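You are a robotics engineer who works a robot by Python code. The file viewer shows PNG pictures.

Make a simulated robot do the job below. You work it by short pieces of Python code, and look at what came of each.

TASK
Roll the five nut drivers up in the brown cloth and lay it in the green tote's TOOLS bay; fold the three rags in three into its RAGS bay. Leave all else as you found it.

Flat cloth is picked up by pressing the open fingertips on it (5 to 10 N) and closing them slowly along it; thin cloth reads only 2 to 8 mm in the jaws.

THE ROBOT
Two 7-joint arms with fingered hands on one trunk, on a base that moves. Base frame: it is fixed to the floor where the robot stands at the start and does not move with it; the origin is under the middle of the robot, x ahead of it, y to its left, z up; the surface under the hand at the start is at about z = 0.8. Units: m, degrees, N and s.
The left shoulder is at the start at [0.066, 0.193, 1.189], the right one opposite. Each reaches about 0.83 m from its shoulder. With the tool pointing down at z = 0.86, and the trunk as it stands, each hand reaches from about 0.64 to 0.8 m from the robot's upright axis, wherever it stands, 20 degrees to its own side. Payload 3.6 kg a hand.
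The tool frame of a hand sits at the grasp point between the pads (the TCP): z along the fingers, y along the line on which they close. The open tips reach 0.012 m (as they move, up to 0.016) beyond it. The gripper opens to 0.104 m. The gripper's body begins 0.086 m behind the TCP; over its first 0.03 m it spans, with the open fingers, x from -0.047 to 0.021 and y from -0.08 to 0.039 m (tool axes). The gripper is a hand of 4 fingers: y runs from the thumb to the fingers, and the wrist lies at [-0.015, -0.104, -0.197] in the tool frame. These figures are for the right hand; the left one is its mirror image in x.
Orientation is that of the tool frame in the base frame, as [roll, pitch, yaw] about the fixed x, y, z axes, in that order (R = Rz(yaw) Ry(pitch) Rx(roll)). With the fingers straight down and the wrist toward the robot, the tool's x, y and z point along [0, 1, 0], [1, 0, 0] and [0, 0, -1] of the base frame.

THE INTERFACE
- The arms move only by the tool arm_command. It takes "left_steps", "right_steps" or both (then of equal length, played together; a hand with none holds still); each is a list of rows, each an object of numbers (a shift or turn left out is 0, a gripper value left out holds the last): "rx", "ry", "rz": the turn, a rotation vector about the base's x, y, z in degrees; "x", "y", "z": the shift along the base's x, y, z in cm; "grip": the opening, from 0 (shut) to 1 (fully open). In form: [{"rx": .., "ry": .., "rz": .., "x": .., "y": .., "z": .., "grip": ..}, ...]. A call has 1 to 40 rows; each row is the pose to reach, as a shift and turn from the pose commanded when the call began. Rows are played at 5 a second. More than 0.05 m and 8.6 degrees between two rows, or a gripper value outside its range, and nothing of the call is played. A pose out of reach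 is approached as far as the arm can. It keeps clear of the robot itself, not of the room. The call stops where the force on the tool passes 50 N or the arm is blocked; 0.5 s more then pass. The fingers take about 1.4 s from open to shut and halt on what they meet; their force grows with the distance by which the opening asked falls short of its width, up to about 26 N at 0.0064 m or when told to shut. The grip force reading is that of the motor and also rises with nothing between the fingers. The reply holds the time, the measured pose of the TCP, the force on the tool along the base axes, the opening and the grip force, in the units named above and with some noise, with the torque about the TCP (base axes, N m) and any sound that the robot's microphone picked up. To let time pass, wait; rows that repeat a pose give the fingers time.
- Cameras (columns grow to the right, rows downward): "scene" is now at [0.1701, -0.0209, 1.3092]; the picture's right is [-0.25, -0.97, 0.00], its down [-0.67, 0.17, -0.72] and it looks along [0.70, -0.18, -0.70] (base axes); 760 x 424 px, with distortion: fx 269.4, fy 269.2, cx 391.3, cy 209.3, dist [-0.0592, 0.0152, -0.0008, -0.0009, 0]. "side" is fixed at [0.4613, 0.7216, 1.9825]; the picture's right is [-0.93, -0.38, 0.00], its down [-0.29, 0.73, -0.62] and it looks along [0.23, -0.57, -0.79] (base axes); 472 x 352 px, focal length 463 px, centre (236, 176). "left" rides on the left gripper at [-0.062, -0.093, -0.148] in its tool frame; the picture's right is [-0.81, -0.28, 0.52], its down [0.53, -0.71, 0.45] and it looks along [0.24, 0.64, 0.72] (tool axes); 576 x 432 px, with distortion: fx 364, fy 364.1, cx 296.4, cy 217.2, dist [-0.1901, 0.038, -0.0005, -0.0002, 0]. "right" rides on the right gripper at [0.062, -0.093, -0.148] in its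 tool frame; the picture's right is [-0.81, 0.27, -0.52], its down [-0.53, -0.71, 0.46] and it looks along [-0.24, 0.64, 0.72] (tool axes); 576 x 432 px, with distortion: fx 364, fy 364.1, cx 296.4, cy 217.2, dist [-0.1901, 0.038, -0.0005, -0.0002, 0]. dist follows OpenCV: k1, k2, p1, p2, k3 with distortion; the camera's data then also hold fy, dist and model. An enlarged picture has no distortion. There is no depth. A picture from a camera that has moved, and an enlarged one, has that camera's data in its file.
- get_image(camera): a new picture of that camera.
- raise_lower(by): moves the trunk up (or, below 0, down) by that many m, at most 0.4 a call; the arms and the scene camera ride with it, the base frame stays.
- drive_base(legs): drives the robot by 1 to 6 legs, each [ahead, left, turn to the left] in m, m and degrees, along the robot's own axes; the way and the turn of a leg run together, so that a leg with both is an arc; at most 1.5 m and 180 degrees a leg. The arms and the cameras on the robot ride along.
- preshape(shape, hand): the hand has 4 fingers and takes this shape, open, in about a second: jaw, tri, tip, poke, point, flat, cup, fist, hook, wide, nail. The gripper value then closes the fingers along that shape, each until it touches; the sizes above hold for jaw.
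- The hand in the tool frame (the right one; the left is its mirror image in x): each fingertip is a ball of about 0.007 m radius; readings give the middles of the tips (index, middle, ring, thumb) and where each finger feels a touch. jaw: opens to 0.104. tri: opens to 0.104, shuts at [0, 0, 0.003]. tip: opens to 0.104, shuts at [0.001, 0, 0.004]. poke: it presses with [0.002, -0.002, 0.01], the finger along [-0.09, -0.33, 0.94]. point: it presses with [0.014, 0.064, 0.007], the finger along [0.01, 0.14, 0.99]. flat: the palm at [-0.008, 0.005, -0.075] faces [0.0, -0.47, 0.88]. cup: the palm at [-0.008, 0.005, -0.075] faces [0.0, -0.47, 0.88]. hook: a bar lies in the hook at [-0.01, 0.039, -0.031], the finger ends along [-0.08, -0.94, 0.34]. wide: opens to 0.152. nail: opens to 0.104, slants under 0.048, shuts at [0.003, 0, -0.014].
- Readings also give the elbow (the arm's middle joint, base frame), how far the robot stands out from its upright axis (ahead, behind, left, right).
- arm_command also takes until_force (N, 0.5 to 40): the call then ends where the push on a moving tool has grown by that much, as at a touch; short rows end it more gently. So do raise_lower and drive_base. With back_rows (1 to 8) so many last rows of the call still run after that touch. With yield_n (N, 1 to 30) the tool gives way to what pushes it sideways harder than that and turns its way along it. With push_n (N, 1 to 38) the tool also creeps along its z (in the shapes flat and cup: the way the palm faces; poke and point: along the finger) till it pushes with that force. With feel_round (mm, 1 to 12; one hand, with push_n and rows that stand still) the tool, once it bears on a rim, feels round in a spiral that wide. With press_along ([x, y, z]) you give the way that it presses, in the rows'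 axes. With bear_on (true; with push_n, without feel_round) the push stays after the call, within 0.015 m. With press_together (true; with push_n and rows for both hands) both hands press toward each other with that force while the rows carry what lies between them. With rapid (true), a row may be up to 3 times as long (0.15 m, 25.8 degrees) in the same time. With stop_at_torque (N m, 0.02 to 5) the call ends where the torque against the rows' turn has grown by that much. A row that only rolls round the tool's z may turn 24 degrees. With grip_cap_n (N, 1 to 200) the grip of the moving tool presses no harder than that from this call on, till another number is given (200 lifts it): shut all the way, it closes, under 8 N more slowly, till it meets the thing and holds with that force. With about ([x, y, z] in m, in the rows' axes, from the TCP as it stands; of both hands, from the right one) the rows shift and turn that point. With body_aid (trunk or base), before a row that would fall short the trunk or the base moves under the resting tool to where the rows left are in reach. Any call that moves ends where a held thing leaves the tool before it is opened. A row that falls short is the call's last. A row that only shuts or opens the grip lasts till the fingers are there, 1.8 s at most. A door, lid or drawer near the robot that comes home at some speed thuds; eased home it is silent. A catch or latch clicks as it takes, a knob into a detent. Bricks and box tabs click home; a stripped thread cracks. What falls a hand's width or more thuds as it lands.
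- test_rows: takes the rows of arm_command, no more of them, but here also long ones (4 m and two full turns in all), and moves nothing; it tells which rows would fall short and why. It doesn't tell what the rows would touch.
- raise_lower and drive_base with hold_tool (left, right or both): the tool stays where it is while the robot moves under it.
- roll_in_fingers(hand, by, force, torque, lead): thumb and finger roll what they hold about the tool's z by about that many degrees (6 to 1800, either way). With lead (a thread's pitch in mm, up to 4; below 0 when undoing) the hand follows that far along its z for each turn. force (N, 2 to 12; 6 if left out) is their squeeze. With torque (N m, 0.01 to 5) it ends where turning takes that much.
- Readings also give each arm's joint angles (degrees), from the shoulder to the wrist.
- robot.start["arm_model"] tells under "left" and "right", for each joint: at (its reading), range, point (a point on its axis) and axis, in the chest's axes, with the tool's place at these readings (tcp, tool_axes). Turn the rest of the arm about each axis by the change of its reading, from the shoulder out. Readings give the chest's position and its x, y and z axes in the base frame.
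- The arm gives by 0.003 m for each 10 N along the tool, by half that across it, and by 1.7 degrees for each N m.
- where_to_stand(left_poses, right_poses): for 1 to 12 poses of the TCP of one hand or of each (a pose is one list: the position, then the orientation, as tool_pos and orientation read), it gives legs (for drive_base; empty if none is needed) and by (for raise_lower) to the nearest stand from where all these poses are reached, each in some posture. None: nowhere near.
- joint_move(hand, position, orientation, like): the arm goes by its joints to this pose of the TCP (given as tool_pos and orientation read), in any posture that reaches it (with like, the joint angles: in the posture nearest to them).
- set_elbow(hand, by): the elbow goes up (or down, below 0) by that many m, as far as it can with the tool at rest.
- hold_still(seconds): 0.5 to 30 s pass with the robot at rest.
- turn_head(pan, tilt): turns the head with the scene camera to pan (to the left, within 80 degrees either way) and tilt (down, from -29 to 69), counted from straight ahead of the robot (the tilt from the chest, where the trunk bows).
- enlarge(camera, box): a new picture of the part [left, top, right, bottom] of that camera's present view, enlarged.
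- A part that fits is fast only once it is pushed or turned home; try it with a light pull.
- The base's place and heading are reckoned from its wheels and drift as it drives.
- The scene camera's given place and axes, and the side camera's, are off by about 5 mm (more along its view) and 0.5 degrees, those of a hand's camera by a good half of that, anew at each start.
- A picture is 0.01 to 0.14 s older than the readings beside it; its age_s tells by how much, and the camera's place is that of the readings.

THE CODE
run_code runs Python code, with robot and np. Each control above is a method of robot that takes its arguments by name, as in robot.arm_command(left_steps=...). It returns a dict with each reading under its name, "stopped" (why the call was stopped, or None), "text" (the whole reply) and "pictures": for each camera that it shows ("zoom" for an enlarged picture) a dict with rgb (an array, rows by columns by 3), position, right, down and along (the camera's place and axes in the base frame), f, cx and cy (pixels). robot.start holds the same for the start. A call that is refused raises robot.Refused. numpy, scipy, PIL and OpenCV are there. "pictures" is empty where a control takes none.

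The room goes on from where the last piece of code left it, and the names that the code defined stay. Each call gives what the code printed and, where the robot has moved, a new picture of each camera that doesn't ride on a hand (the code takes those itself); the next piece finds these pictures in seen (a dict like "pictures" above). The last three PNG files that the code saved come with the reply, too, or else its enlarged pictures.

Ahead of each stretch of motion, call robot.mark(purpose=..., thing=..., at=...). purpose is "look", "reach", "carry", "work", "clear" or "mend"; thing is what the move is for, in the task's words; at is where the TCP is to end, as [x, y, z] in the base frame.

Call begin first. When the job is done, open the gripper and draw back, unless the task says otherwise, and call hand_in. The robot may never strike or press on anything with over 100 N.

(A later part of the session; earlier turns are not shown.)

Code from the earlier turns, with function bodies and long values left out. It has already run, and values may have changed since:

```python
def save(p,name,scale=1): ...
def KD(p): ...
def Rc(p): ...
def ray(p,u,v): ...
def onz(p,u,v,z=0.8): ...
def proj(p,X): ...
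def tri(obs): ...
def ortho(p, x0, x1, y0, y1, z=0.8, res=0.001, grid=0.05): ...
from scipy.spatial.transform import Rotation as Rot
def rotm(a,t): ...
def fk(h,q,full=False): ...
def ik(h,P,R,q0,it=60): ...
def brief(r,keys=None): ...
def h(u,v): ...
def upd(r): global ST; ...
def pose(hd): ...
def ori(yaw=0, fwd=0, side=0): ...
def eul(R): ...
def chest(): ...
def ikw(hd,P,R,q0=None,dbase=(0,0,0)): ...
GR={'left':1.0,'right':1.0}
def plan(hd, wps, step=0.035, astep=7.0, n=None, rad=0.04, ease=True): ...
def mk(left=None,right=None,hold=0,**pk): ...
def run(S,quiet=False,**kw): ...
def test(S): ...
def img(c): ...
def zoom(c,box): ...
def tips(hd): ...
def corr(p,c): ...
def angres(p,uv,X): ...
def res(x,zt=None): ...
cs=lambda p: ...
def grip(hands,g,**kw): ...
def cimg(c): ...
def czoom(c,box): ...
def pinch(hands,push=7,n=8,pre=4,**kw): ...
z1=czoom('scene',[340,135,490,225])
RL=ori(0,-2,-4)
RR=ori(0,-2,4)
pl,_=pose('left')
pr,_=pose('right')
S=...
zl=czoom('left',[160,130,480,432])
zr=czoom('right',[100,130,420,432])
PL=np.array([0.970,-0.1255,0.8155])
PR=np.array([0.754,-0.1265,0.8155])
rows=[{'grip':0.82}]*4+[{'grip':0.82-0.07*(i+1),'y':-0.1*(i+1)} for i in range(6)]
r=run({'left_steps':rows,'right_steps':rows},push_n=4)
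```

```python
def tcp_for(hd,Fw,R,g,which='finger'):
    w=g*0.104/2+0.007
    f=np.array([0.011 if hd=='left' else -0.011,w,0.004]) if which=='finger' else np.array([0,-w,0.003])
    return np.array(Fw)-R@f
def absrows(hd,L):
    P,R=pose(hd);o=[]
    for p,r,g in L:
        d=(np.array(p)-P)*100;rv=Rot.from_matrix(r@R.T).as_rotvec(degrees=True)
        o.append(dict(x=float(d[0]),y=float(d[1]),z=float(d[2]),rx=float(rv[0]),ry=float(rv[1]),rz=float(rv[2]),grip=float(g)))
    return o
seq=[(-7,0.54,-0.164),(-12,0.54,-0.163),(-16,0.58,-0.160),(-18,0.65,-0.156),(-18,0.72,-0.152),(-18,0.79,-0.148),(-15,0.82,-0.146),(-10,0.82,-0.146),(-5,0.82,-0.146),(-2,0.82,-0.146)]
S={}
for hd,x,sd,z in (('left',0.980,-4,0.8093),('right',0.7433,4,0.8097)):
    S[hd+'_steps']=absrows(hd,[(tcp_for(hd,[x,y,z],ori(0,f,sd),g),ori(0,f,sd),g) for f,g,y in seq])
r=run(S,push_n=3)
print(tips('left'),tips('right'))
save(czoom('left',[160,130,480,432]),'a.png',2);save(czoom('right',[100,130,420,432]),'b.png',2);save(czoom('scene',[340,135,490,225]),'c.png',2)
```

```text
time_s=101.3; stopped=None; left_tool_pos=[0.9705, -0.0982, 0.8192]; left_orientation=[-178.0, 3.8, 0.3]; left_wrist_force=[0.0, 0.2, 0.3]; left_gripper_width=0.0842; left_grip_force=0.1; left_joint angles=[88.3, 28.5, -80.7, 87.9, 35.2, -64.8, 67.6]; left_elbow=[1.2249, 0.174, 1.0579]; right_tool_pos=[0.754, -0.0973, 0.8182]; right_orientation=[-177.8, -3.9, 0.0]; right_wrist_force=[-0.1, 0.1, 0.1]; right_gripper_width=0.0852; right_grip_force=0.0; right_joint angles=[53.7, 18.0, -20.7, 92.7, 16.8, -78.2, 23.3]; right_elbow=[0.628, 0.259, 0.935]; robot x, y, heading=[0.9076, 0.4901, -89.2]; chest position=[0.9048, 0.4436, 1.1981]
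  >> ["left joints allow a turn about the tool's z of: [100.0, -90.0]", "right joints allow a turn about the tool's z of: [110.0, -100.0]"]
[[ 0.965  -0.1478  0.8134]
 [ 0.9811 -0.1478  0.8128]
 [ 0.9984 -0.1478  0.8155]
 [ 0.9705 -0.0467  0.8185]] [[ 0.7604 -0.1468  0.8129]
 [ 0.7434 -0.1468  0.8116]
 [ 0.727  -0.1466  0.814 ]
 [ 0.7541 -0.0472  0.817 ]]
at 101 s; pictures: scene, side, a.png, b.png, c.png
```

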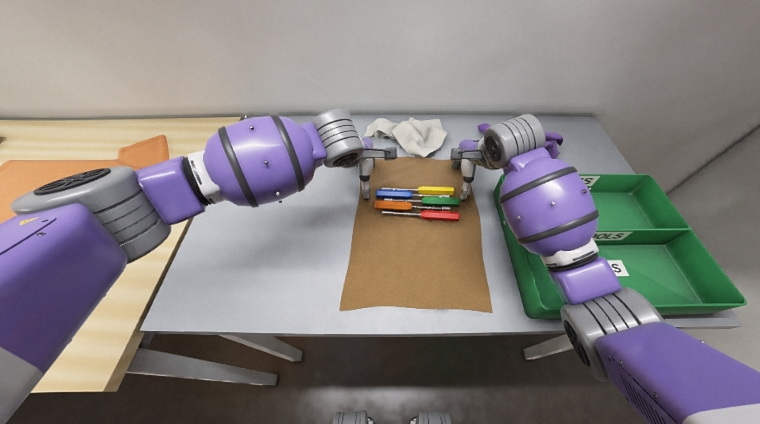

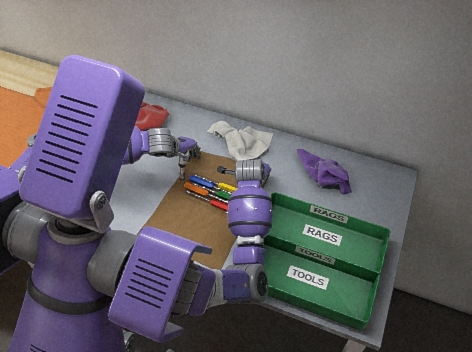

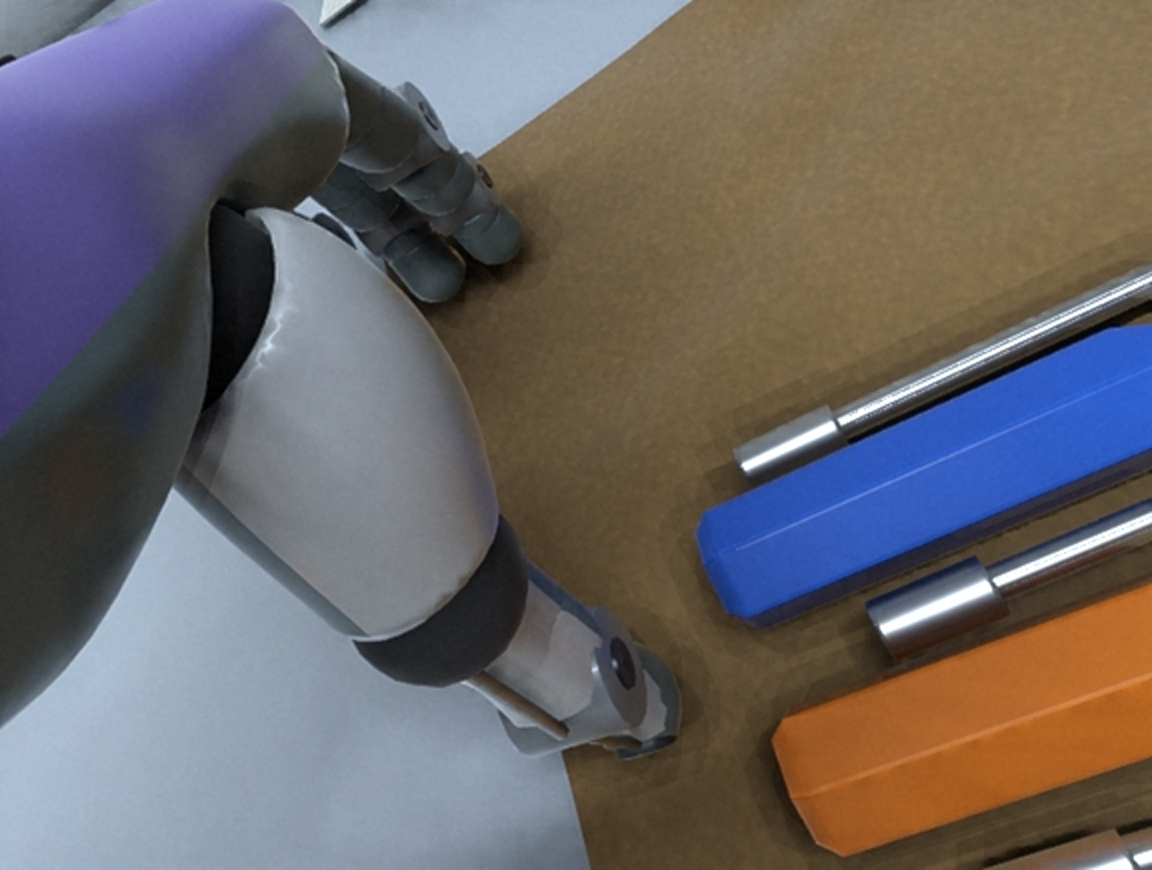

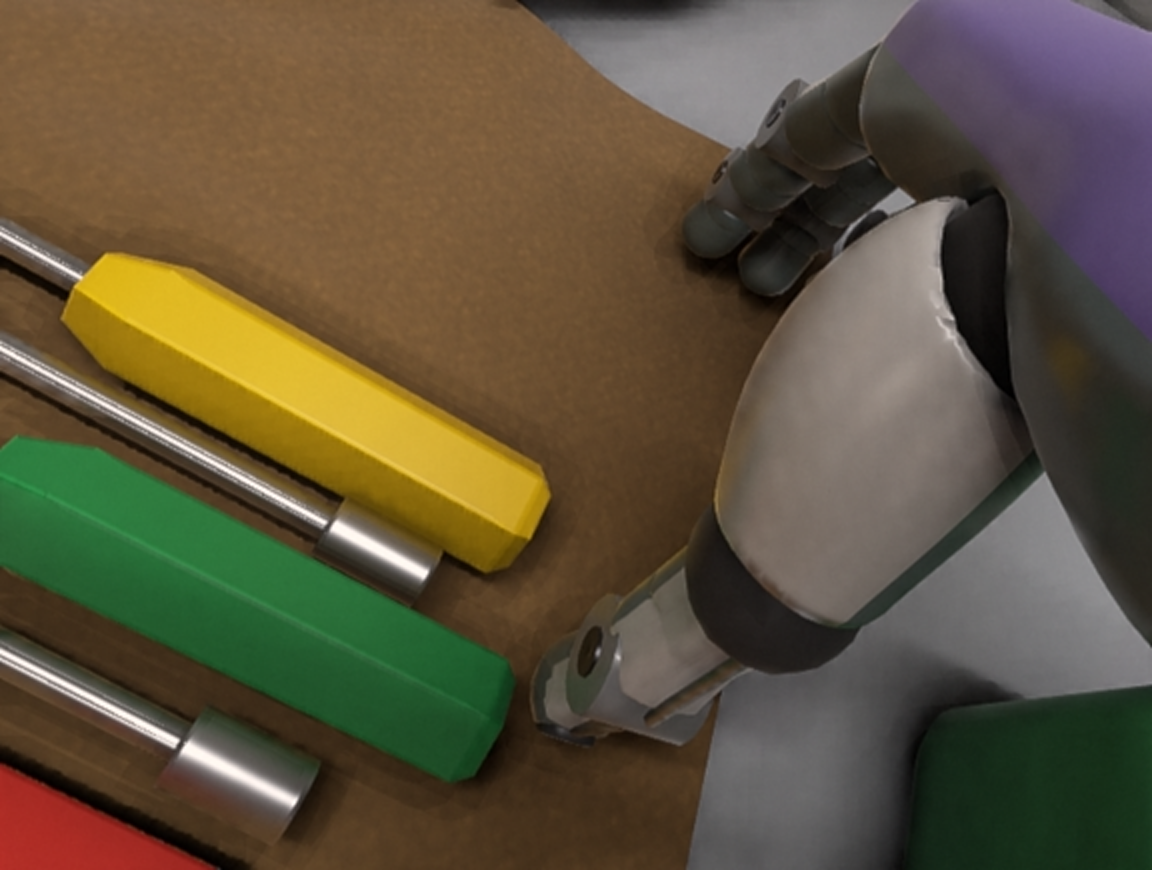

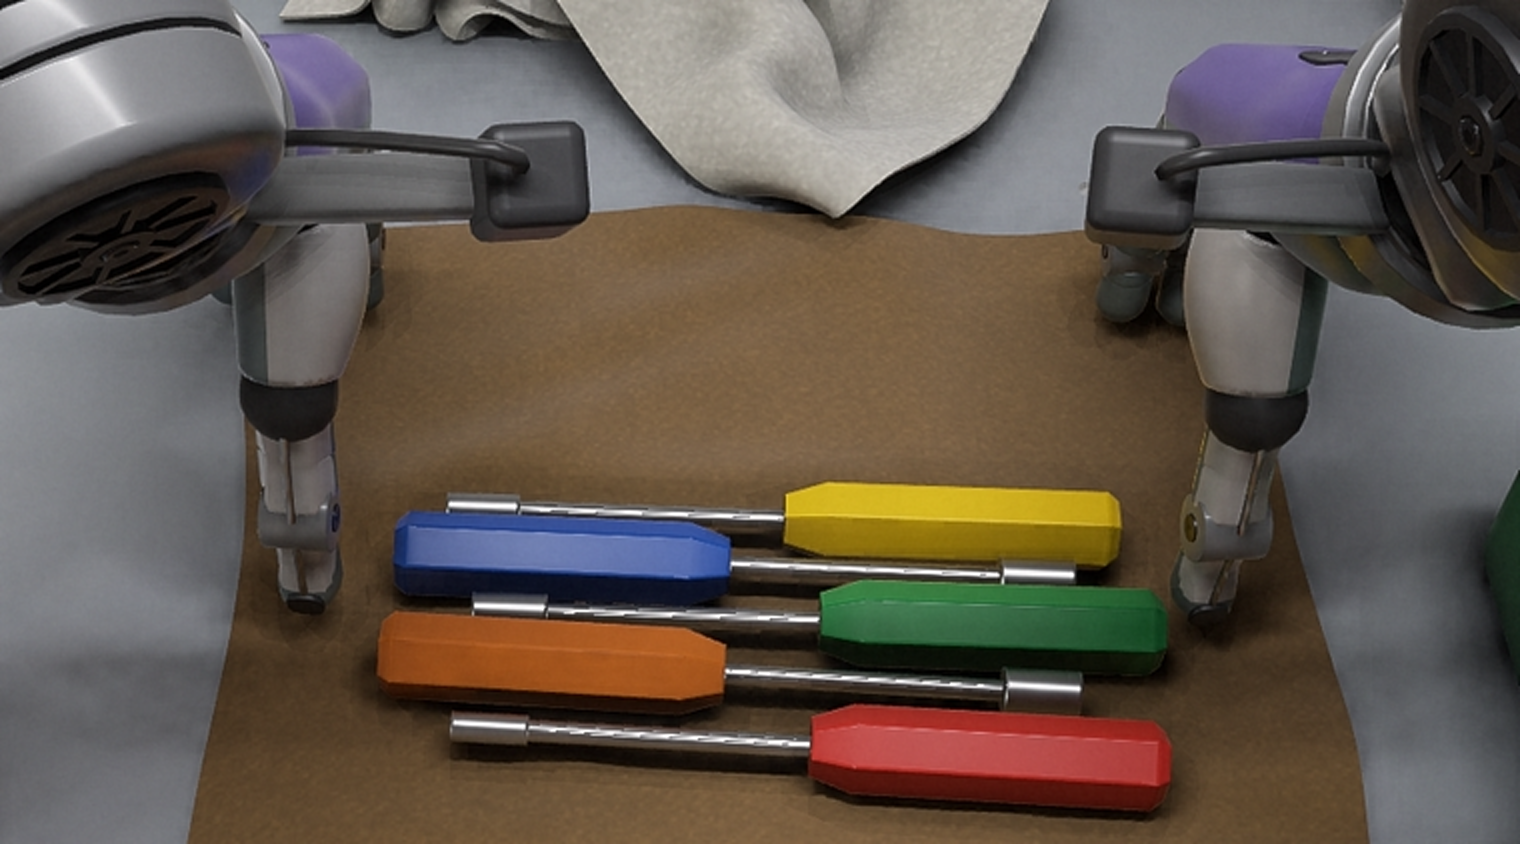

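```python
RL=ori(0,3,-9);RR=ori(0,3,9)
PL=np.array([0.930,-0.141,0.8165]);PR=np.array([0.780,-0.141,0.8165])
robot.mark(purpose='mend',thing='pinch the far edge of the brown cloth anew',at=list(PR))
pl,_=pose('left');pr,_=pose('right')
S=mk(left=[([0.966,-0.135,0.826],None,0.55),(PL+[0,0,0.008],RL,0.52),(PL,)],right=[([0.757,-0.135,0.826],None,0.55),(PR+[0,0,0.008],RR,0.52),(PR,)],step=0.015,rad=0.008)
test(S);r=run(S,quiet=True)
rows=[{'grip':0.52}]*7
r=run({'left_steps':rows,'right_steps':rows},push_n=10)
print(r['left_torque'],r['right_torque']);print(tips('left'),tips('right'));print(r['left_fingertips'],r['right_fingertips']);print(r['text'])
save(czoom('left',[160,130,480,432]),'a.png',2);save(czoom('right',[100,130,420,432]),'b.png',2)
```

```text
every row is in reach
left fingertips at the last pose, as now bent (base frame): [[0.923, -0.19, 0.815], [0.94, -0.191, 0.813], [0.957, -0.191, 0.814], [0.929, -0.09, 0.81]]
right fingertips at the last pose, as now bent (base frame): [[0.786, -0.191, 0.816], [0.769, -0.192, 0.813], [0.753, -0.191, 0.815], [0.78, -0.092, 0.811]]
time_s=104.9; stopped=None; left_tool_pos=[0.9285, -0.1417, 0.8146]; left_orientation=[177.4, 9.2, -0.9]; left_wrist_force=[2.3, 0.3, 10.0]; left_gripper_width=0.0545; left_grip_force=0.1; left_joint angles=[87.6, 20.8, -79.2, 75.5, 32.7, -54.8, 66.9]; left_elbow=[1.186, 0.163, 1.048]; right_tool_pos=[0.7809, -0.1421, 0.8136]; right_orientation=[177.1, -9.3, 0.4]; right_wrist_force=[-2.4, 0.9, 9.1]; right_gripper_width=0.054; right_grip_force=0.1; right_joint angles=[57.1, 13.6, -20.1, 82.5, 16.9, -66.8, 22.6]; right_elbow=[0.651, 0.242, 0.94]; robot x, y, heading=[0.9076, 0.4901, -89.2]; chest position=[0.9048, 0.4448, 1.1975]
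  >> ["left joints allow a turn about the tool's z of: [30.0, -80.0]", "right joints allow a turn about the tool's z of: [70.0, -80.0]"]
[0.36, -0.07, -0.05] [0.28, 0.0, 0.09]
[[ 0.9219 -0.1762  0.813 ]
 [ 0.9386 -0.1759  0.8106]
 [ 0.9559 -0.1766  0.8114]
 [ 0.9289 -0.1067  0.8099]] [[ 0.7876 -0.1763  0.8135]
 [ 0.7708 -0.1766  0.8095]
 [ 0.7546 -0.1764  0.8105]
 [ 0.7809 -0.1072  0.8084]]
[[-0.0057, 0.0344, 0.0041], [0.0111, 0.0339, 0.0038], [0.0281, 0.0345, 0.0003], [0.0006, -0.0352, 0.0031]] [[0.0064, 0.0341, 0.0029], [-0.0109, 0.0343, 0.0041], [-0.0267, 0.0341, 0.0005], [-0.0006, -0.0351, 0.0034]]
time_s: 104.9
left_tool_pos: [0.9285, -0.1417, 0.8146]
left_orientation: [177.4, 9.2, -0.9]
left_wrist_force: [2.3, 0.3, 10.0]
left_mean force: [1.51, 0.32, 8.52]
left_torque: [0.36, -0.07, -0.05]
left_gripper_width: 0.0545
left_grip_force: 0.1
left_shape: jaw
left_fingertips: [[-0.0057, 0.0344, 0.0041], [0.0111, 0.0339, 0.0038], [0.0281, 0.0345, 0.0003], [0.0006, -0.0352, 0.0031]]
left_touch: [-, -, -, [0.0073, -0.0371, 0.0106]]
left_joint angles: [87.6, 20.8, -79.2, 75.5, 32.7, -54.8, 66.9]
left_elbow: [1.186, 0.163, 1.048]
right_tool_pos: [0.7809, -0.1421, 0.8136]
right_orientation: [177.1, -9.3, 0.4]
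right_wrist_force: [-2.4, 0.9, 9.1]
right_mean force: [-1.47, 0.57, 7.73]
right_torque: [0.28, 0.0, 0.09]
right_gripper_width: 0.054
right_grip_force: 0.1
right_shape: jaw
right_fingertips: [[0.0064, 0.0341, 0.0029], [-0.0109, 0.0343, 0.0041], [-0.0267, 0.0341, 0.0005], [-0.0006, -0.0351, 0.0034]]
right_touch: [-, -, -, [-0.0063, -0.0379, 0.0107]]
right_joint angles: [57.1, 13.6, -20.1, 82.5, 16.9, -66.8, 22.6]
right_elbow: [0.651, 0.242, 0.94]
left joints allow a turn about the tool's z of: [30.0, -80.0]
right joints allow a turn about the tool's z of: [70.0, -80.0]
trunk travel left (down, up): [-0.421, 0.115]
robot x, y, heading: [0.9076, 0.4901, -89.2]
stands out: [0.7, 0.26, 0.35, 0.32]
chest position: [0.9048, 0.4448, 1.1975]
chest axes: [[0.0144, -0.896, -0.4438], [0.9999, 0.0162, -0.0001], [0.0073, -0.4437, 0.8961]]
head pan, tilt: [0.0, 54.9]
at 105 s; pictures: scene, side, a.png, b.png
```

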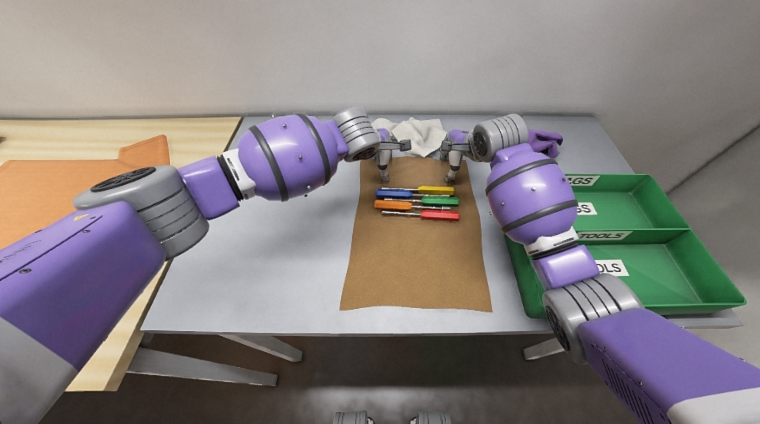

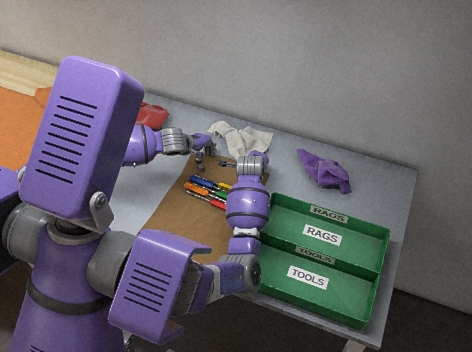

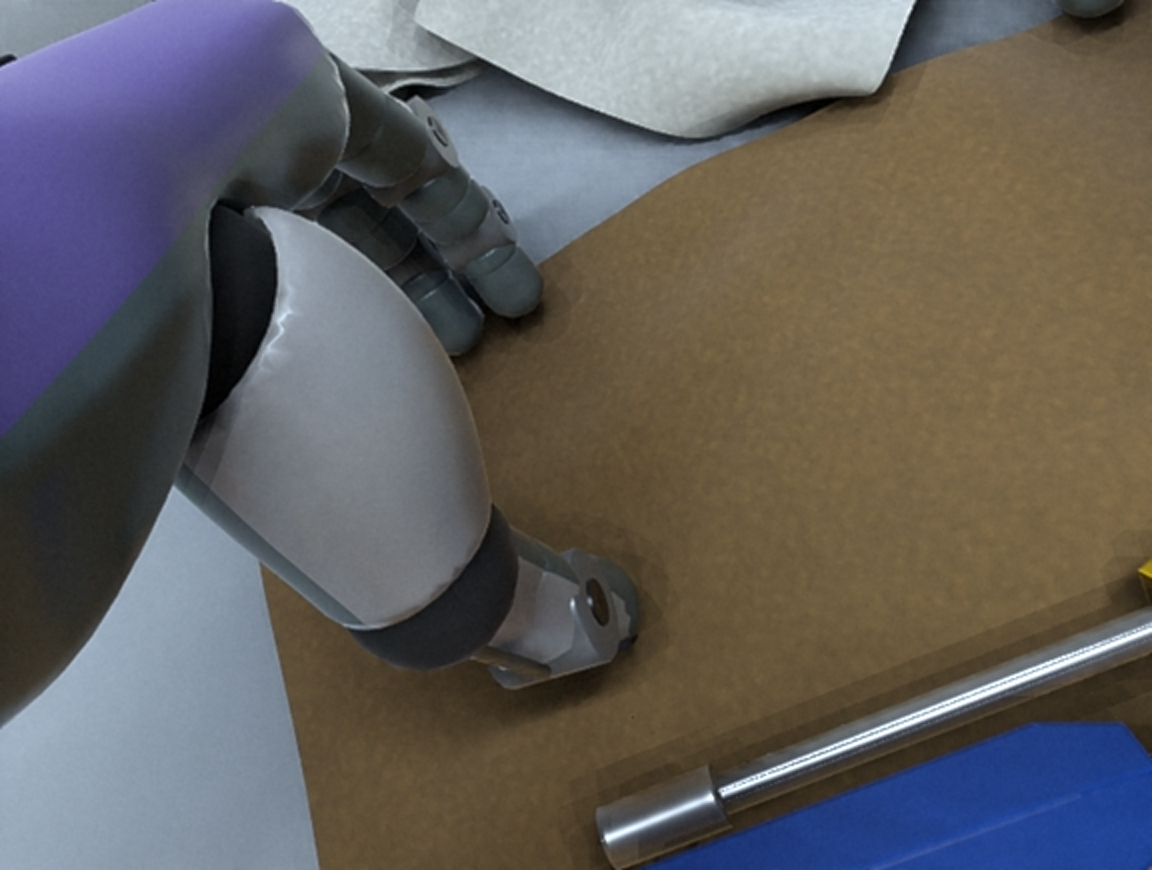

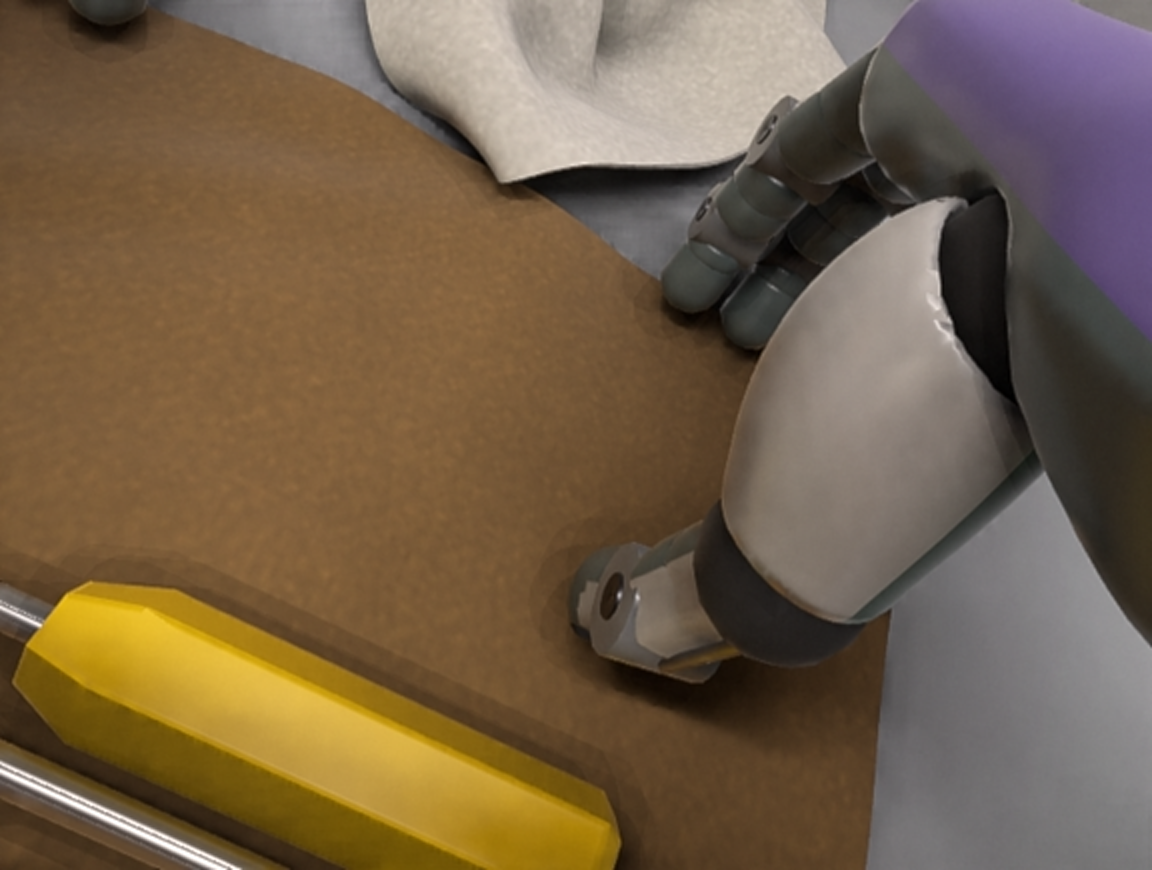

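```python
def show(r,hs=('left','right')):
    for k in hs: print(k,'F',r.get(k+'_wrist_force'),'T',r.get(k+'_torque'),'touch',r.get(k+'_touch'),'w',r.get(k+'_gripper_width'),'gf',r.get(k+'_grip_force'),'ori',r.get(k+'_orientation'),'pos',r.get(k+'_tool_pos'))
    if r.get('stopped'):print(r['stopped'])
robot.mark(purpose='work',thing='pinch the far edge of the brown cloth',at=list(PR))
r=run({'left_steps':[{'rx':0.9,'z':-0.03},{'rx':1.8,'z':-0.06}]+[{'rx':1.8,'z':-0.06}]*3,'right_steps':[{'rx':0.7,'z':-0.03},{'rx':1.5,'z':-0.06}]+[{'rx':1.5,'z':-0.06}]*3},push_n=10,quiet=True);show(r)
```

```text
left F [0.2, 0.4, 8.9] T [-0.21, -0.11, 0.0] touch None w 0.054 gf 0.1 ori [178.4, 9.3, -0.5] pos [0.9282, -0.1422, 0.8136]
right F [-1.8, 0.7, 10.3] T [-0.01, 0.08, 0.07] touch [None, None, None, [-0.0058, -0.0385, 0.0106]] w 0.0547 gf 0.1 ori [178.0, -9.3, 0.3] pos [0.7812, -0.1431, 0.8133]
at 106 s; pictures: scene, side
```

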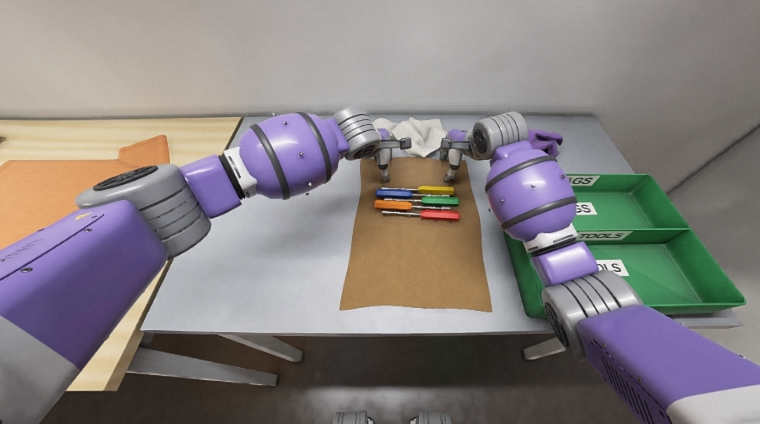

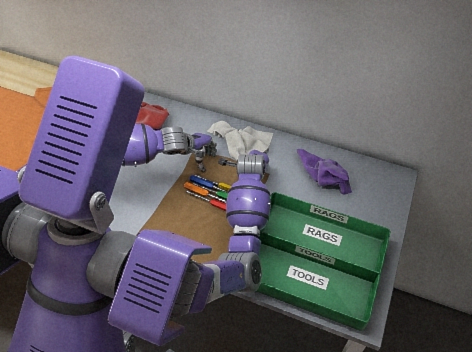

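```python
gs=list(np.linspace(0.52,0,11)[1:])
L=[{'rx':-0.45,'grip':0.52}]*2+[{'rx':-0.45,'grip':float(g)} for g in gs]+[{'rx':-0.45,'grip':0.0}]*2
Rr=[{'grip':0.52}]*2+[{'grip':float(g)} for g in gs]+[{'grip':0.0}]*2
r=run({'left_steps':L,'right_steps':Rr},push_n=10,quiet=True);show(r)
save(czoom('left',[160,130,480,432]),'a.png',2);save(czoom('right',[100,130,420,432]),'b.png',2);save(czoom('scene',[340,135,490,225]),'c.png',2)
```

```text
left F [-1.7, -0.7, 9.6] T [-0.09, -0.03, 0.01] touch [[-0.0031, 0.012, 0.0118], None, None, None] w 0.0046 gf 25.7 ori [177.9, 9.5, -0.7] pos [0.926, -0.1424, 0.8114]
right F [0.7, -1.6, 9.4] T [-0.09, 0.16, 0.05] touch None w 0.006 gf 26.2 ori [177.8, -9.3, 0.5] pos [0.7822, -0.1434, 0.8105]
at 111 s; pictures: scene, side, a.png, b.png, c.png
```

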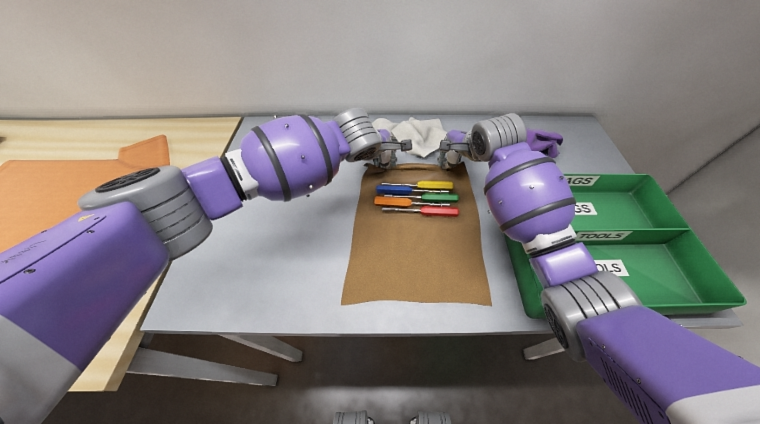

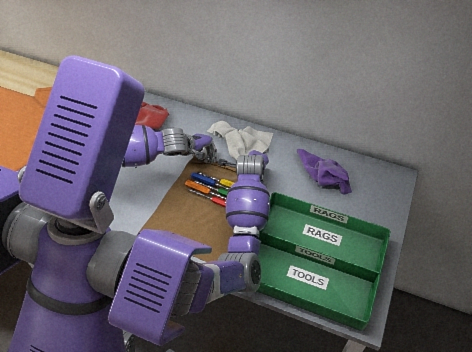

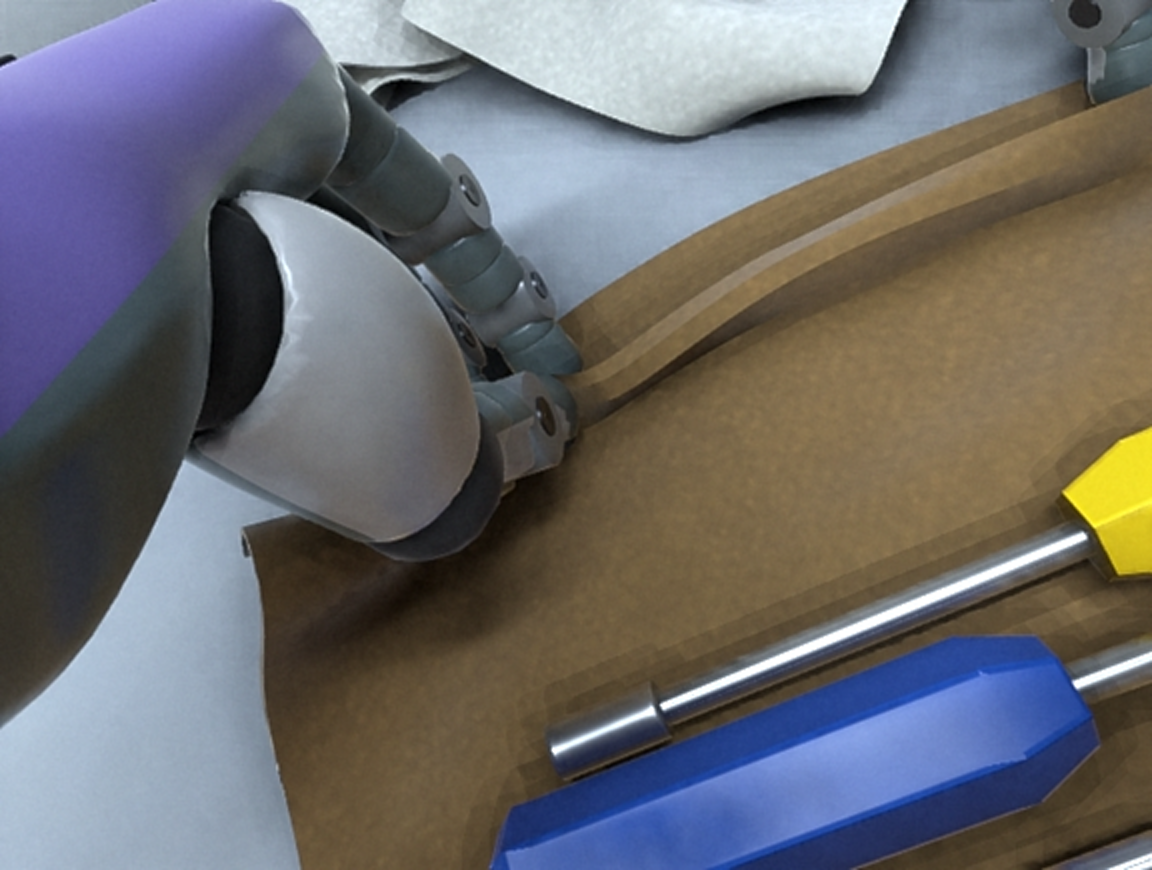

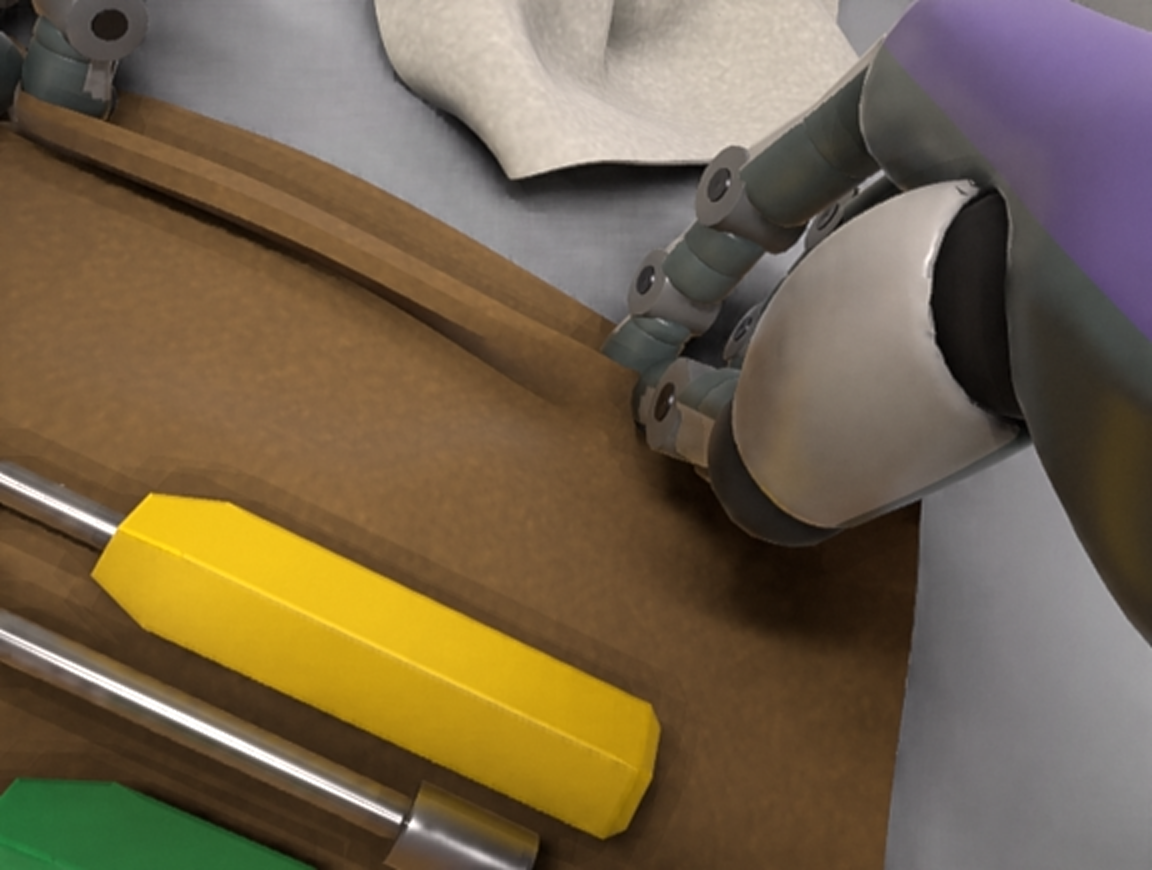

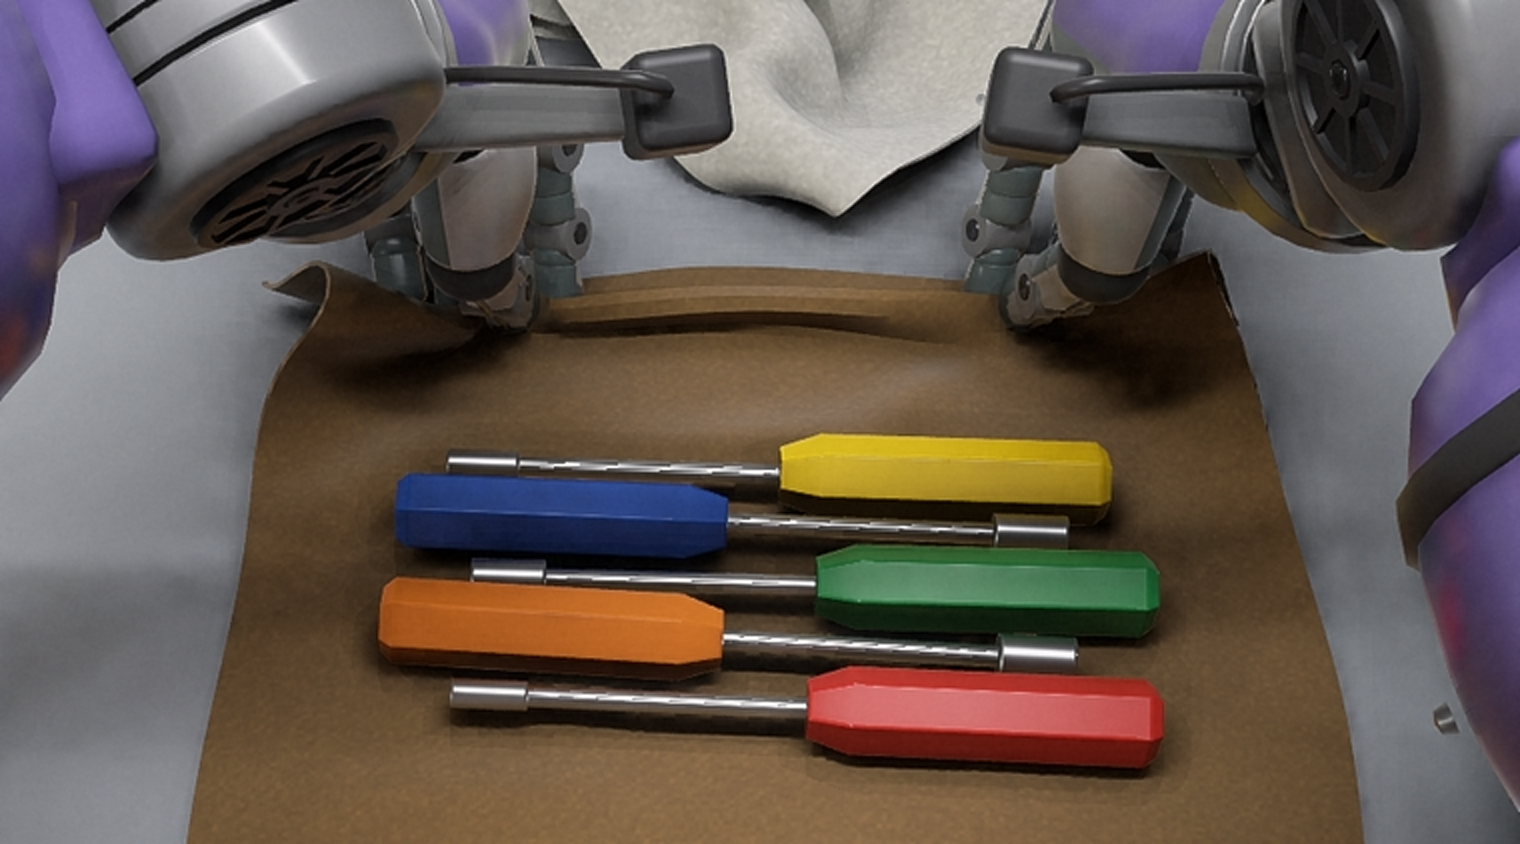

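```python
robot.mark(purpose='work',thing='turn the end of the brown cloth over the nut drivers',at=[0.781,-0.038,0.846])
seq=[(-0.142,0.822,4),(-0.138,0.835,8),(-0.131,0.847,13),(-0.121,0.857,18),(-0.108,0.864,23),(-0.094,0.867,27),(-0.080,0.866,31),(-0.066,0.862,34),(-0.054,0.856,36),(-0.044,0.850,37),(-0.038,0.846,37)]
S={hd+'_steps':absrows(hd,[([x,y,z],ori(0,f,sd),0.0) for y,z,f in seq]) for hd,x,sd in (('left',0.928,-9),('right',0.781,9))}
test(S);r=run(S)
save(czoom('left',[100,60,576,432]),'a.png',2);save(czoom('right',[0,60,476,432]),'b.png',2);save(czoom('side',[150,120,290,260]),'c.png',2)
```

```text
every row is in reach
left fingertips at the last pose, as now bent (base frame): [[0.915, -0.043, 0.843], [0.941, -0.043, 0.84], [0.957, -0.045, 0.842], [0.927, -0.037, 0.841]]
right fingertips at the last pose, as now bent (base frame): [[0.792, -0.045, 0.842], [0.77, -0.042, 0.84], [0.754, -0.042, 0.84], [0.783, -0.037, 0.841]]
time_s=114.0; stopped=None; left_tool_pos=[0.9283, -0.0365, 0.8398]; left_orientation=[143.5, 7.4, -5.2]; left_wrist_force=[-6.5, -0.8, 0.0]; left_gripper_width=0.0022; left_grip_force=25.8; left_joint angles=[67.5, 33.0, -84.0, 110.7, -30.2, -68.7, 97.3]; left_elbow=[1.246, 0.246, 0.981]; right_tool_pos=[0.7823, -0.0366, 0.8392]; right_orientation=[143.0, -7.6, 5.2]; right_wrist_force=[4.7, 0.1, 0.1]; right_gripper_width=0.0002; right_grip_force=26.9; right_joint angles=[19.3, 14.6, -14.5, 116.3, -11.2, -33.8, 31.7]; right_elbow=[0.641, 0.431, 0.884]; robot x, y, heading=[0.9076, 0.4901, -89.2]; chest position=[0.9048, 0.4434, 1.1975]
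  >> ["left joints allow a turn about the tool's z of: [330.0, -140.0]", "right joints allow a turn about the tool's z of: [20.0, -70.0]"]
at 115 s; pictures: scene, side, a.png, b.png, c.png
```

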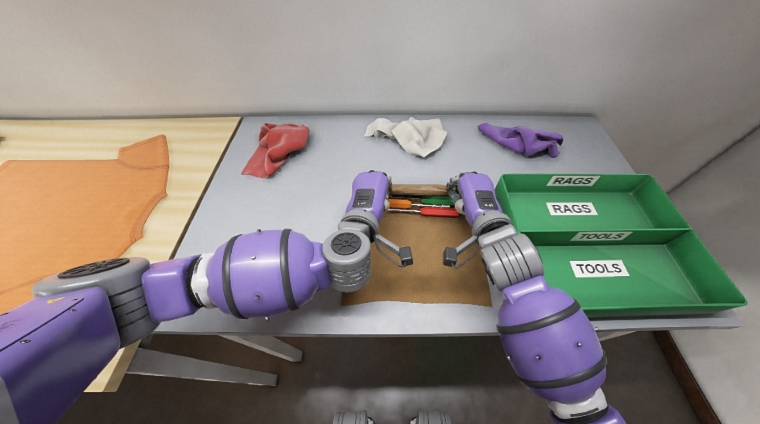

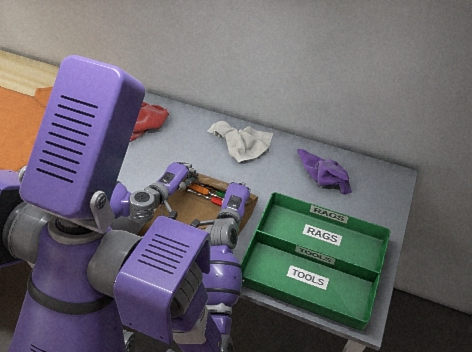

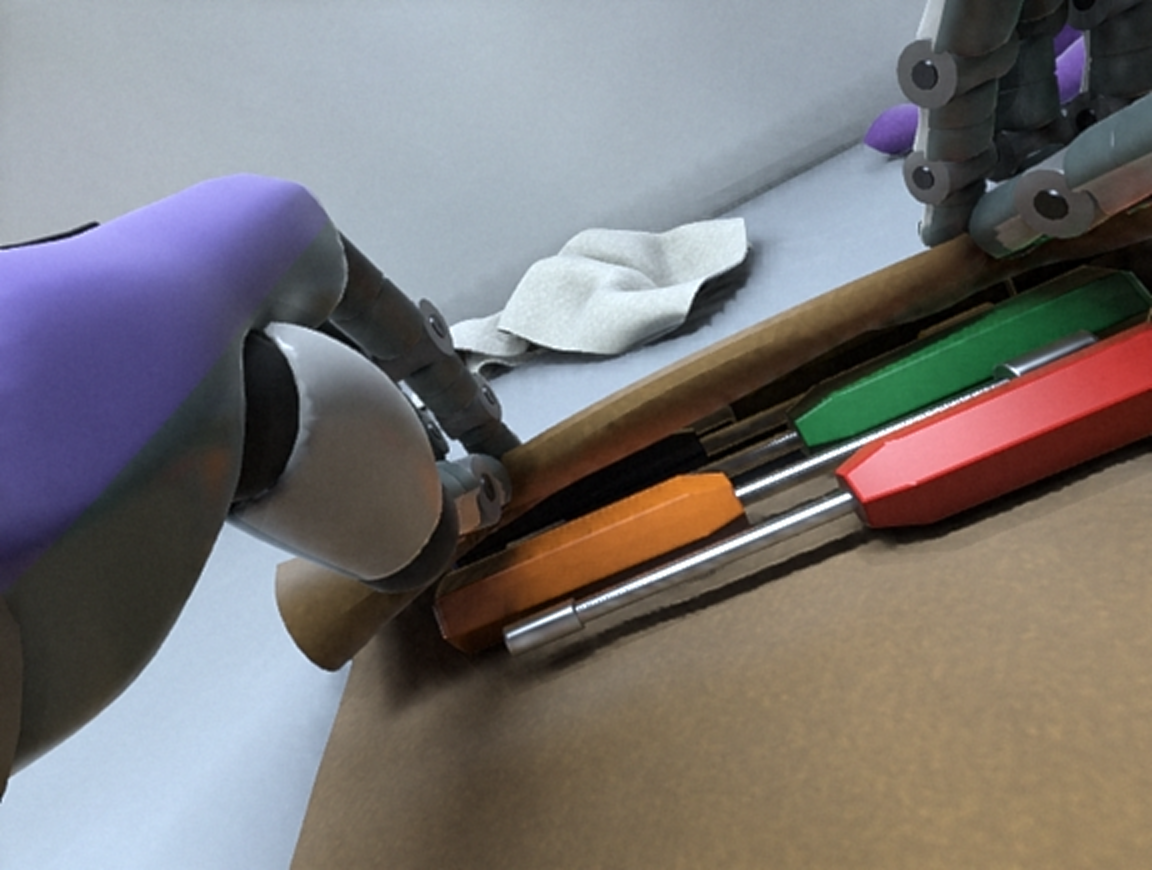

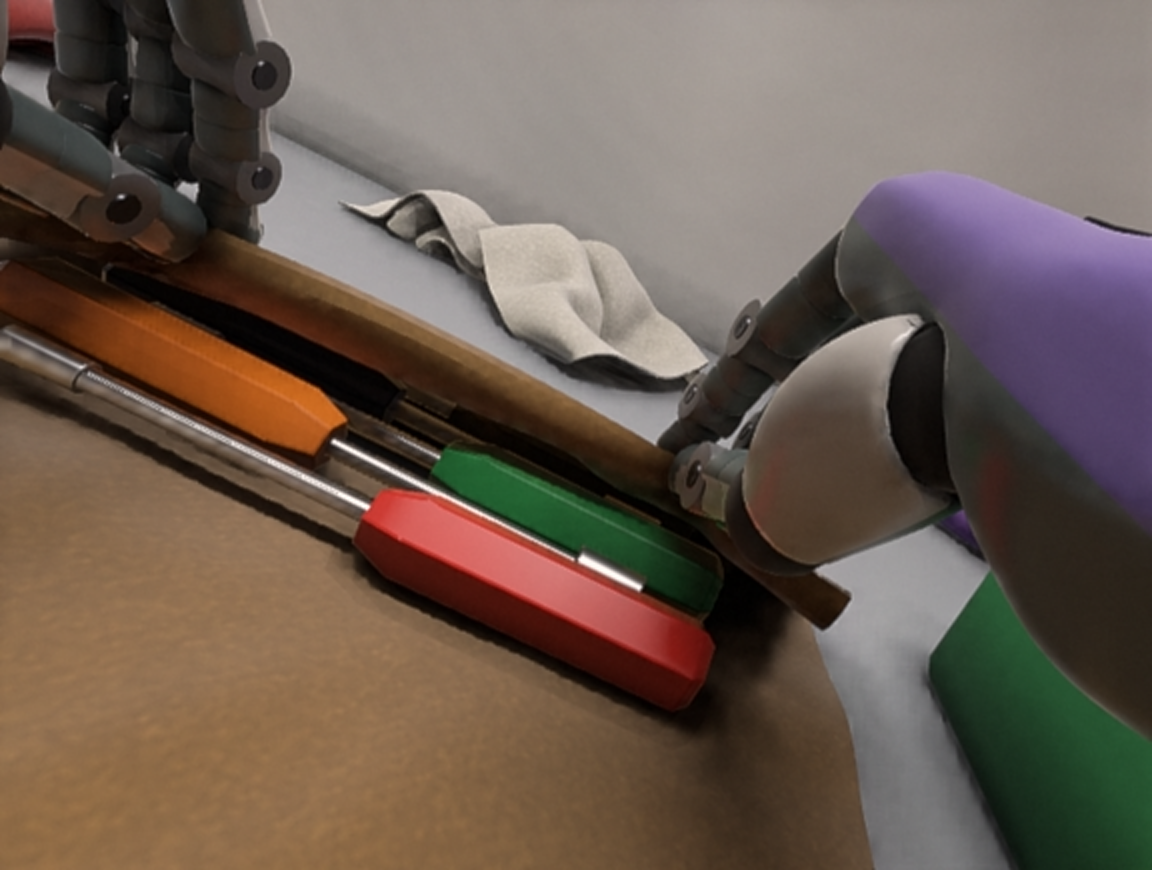

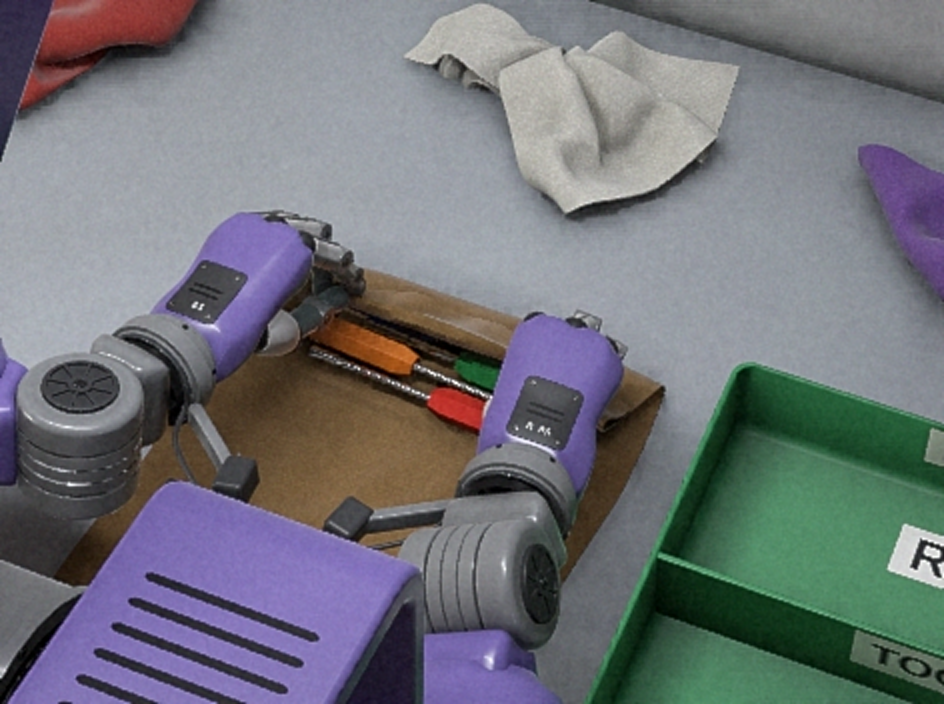

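```python
robot.mark(purpose='clear',thing='end of the brown cloth',at=[0.781,-0.04,0.85])
seq=[(-0.033,0.841,36,0.0),(-0.033,0.843,31,0.12),(-0.036,0.846,24,0.28),(-0.040,0.849,17,0.44),(-0.043,0.851,11,0.58),(-0.044,0.852,6,0.66)]
S={hd+'_steps':absrows(hd,[([x,y,z],ori(0,f,sd),g) for y,z,f,g in seq]) for hd,x,sd in (('left',0.927,-9),('right',0.783,9))}
r=run(S)
save(czoom('left',[100,60,576,432]),'a.png',2);save(czoom('right',[0,60,476,432]),'b.png',2);save(czoom('side',[150,120,290,260]),'c.png',2)
```

```text
time_s=116.3; stopped=None; left_tool_pos=[0.928, -0.0446, 0.852]; left_orientation=[173.6, 8.8, -0.9]; left_wrist_force=[-0.1, 0.0, -0.1]; left_gripper_width=0.0542; left_grip_force=0.0; left_joint angles=[80.4, 30.9, -76.0, 107.5, 19.8, -73.0, 78.6]; left_elbow=[1.237, 0.198, 1.03]; right_tool_pos=[0.7808, -0.0434, 0.8522]; right_orientation=[174.1, -8.4, 0.9]; right_wrist_force=[0.1, 0.2, -0.1]; right_gripper_width=0.053; right_grip_force=0.0; right_joint angles=[41.5, 18.0, -17.7, 113.8, 12.5, -79.3, 28.0]; right_elbow=[0.626, 0.316, 0.908]; robot x, y, heading=[0.9076, 0.4901, -89.2]; chest position=[0.9046, 0.4436, 1.1983]
  >> ["left joints allow a turn about the tool's z of: [60.0, -120.0]", "right joints allow a turn about the tool's z of: [60.0, -210.0]"]
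at 116 s; pictures: scene, side, a.png, b.png, c.png
```

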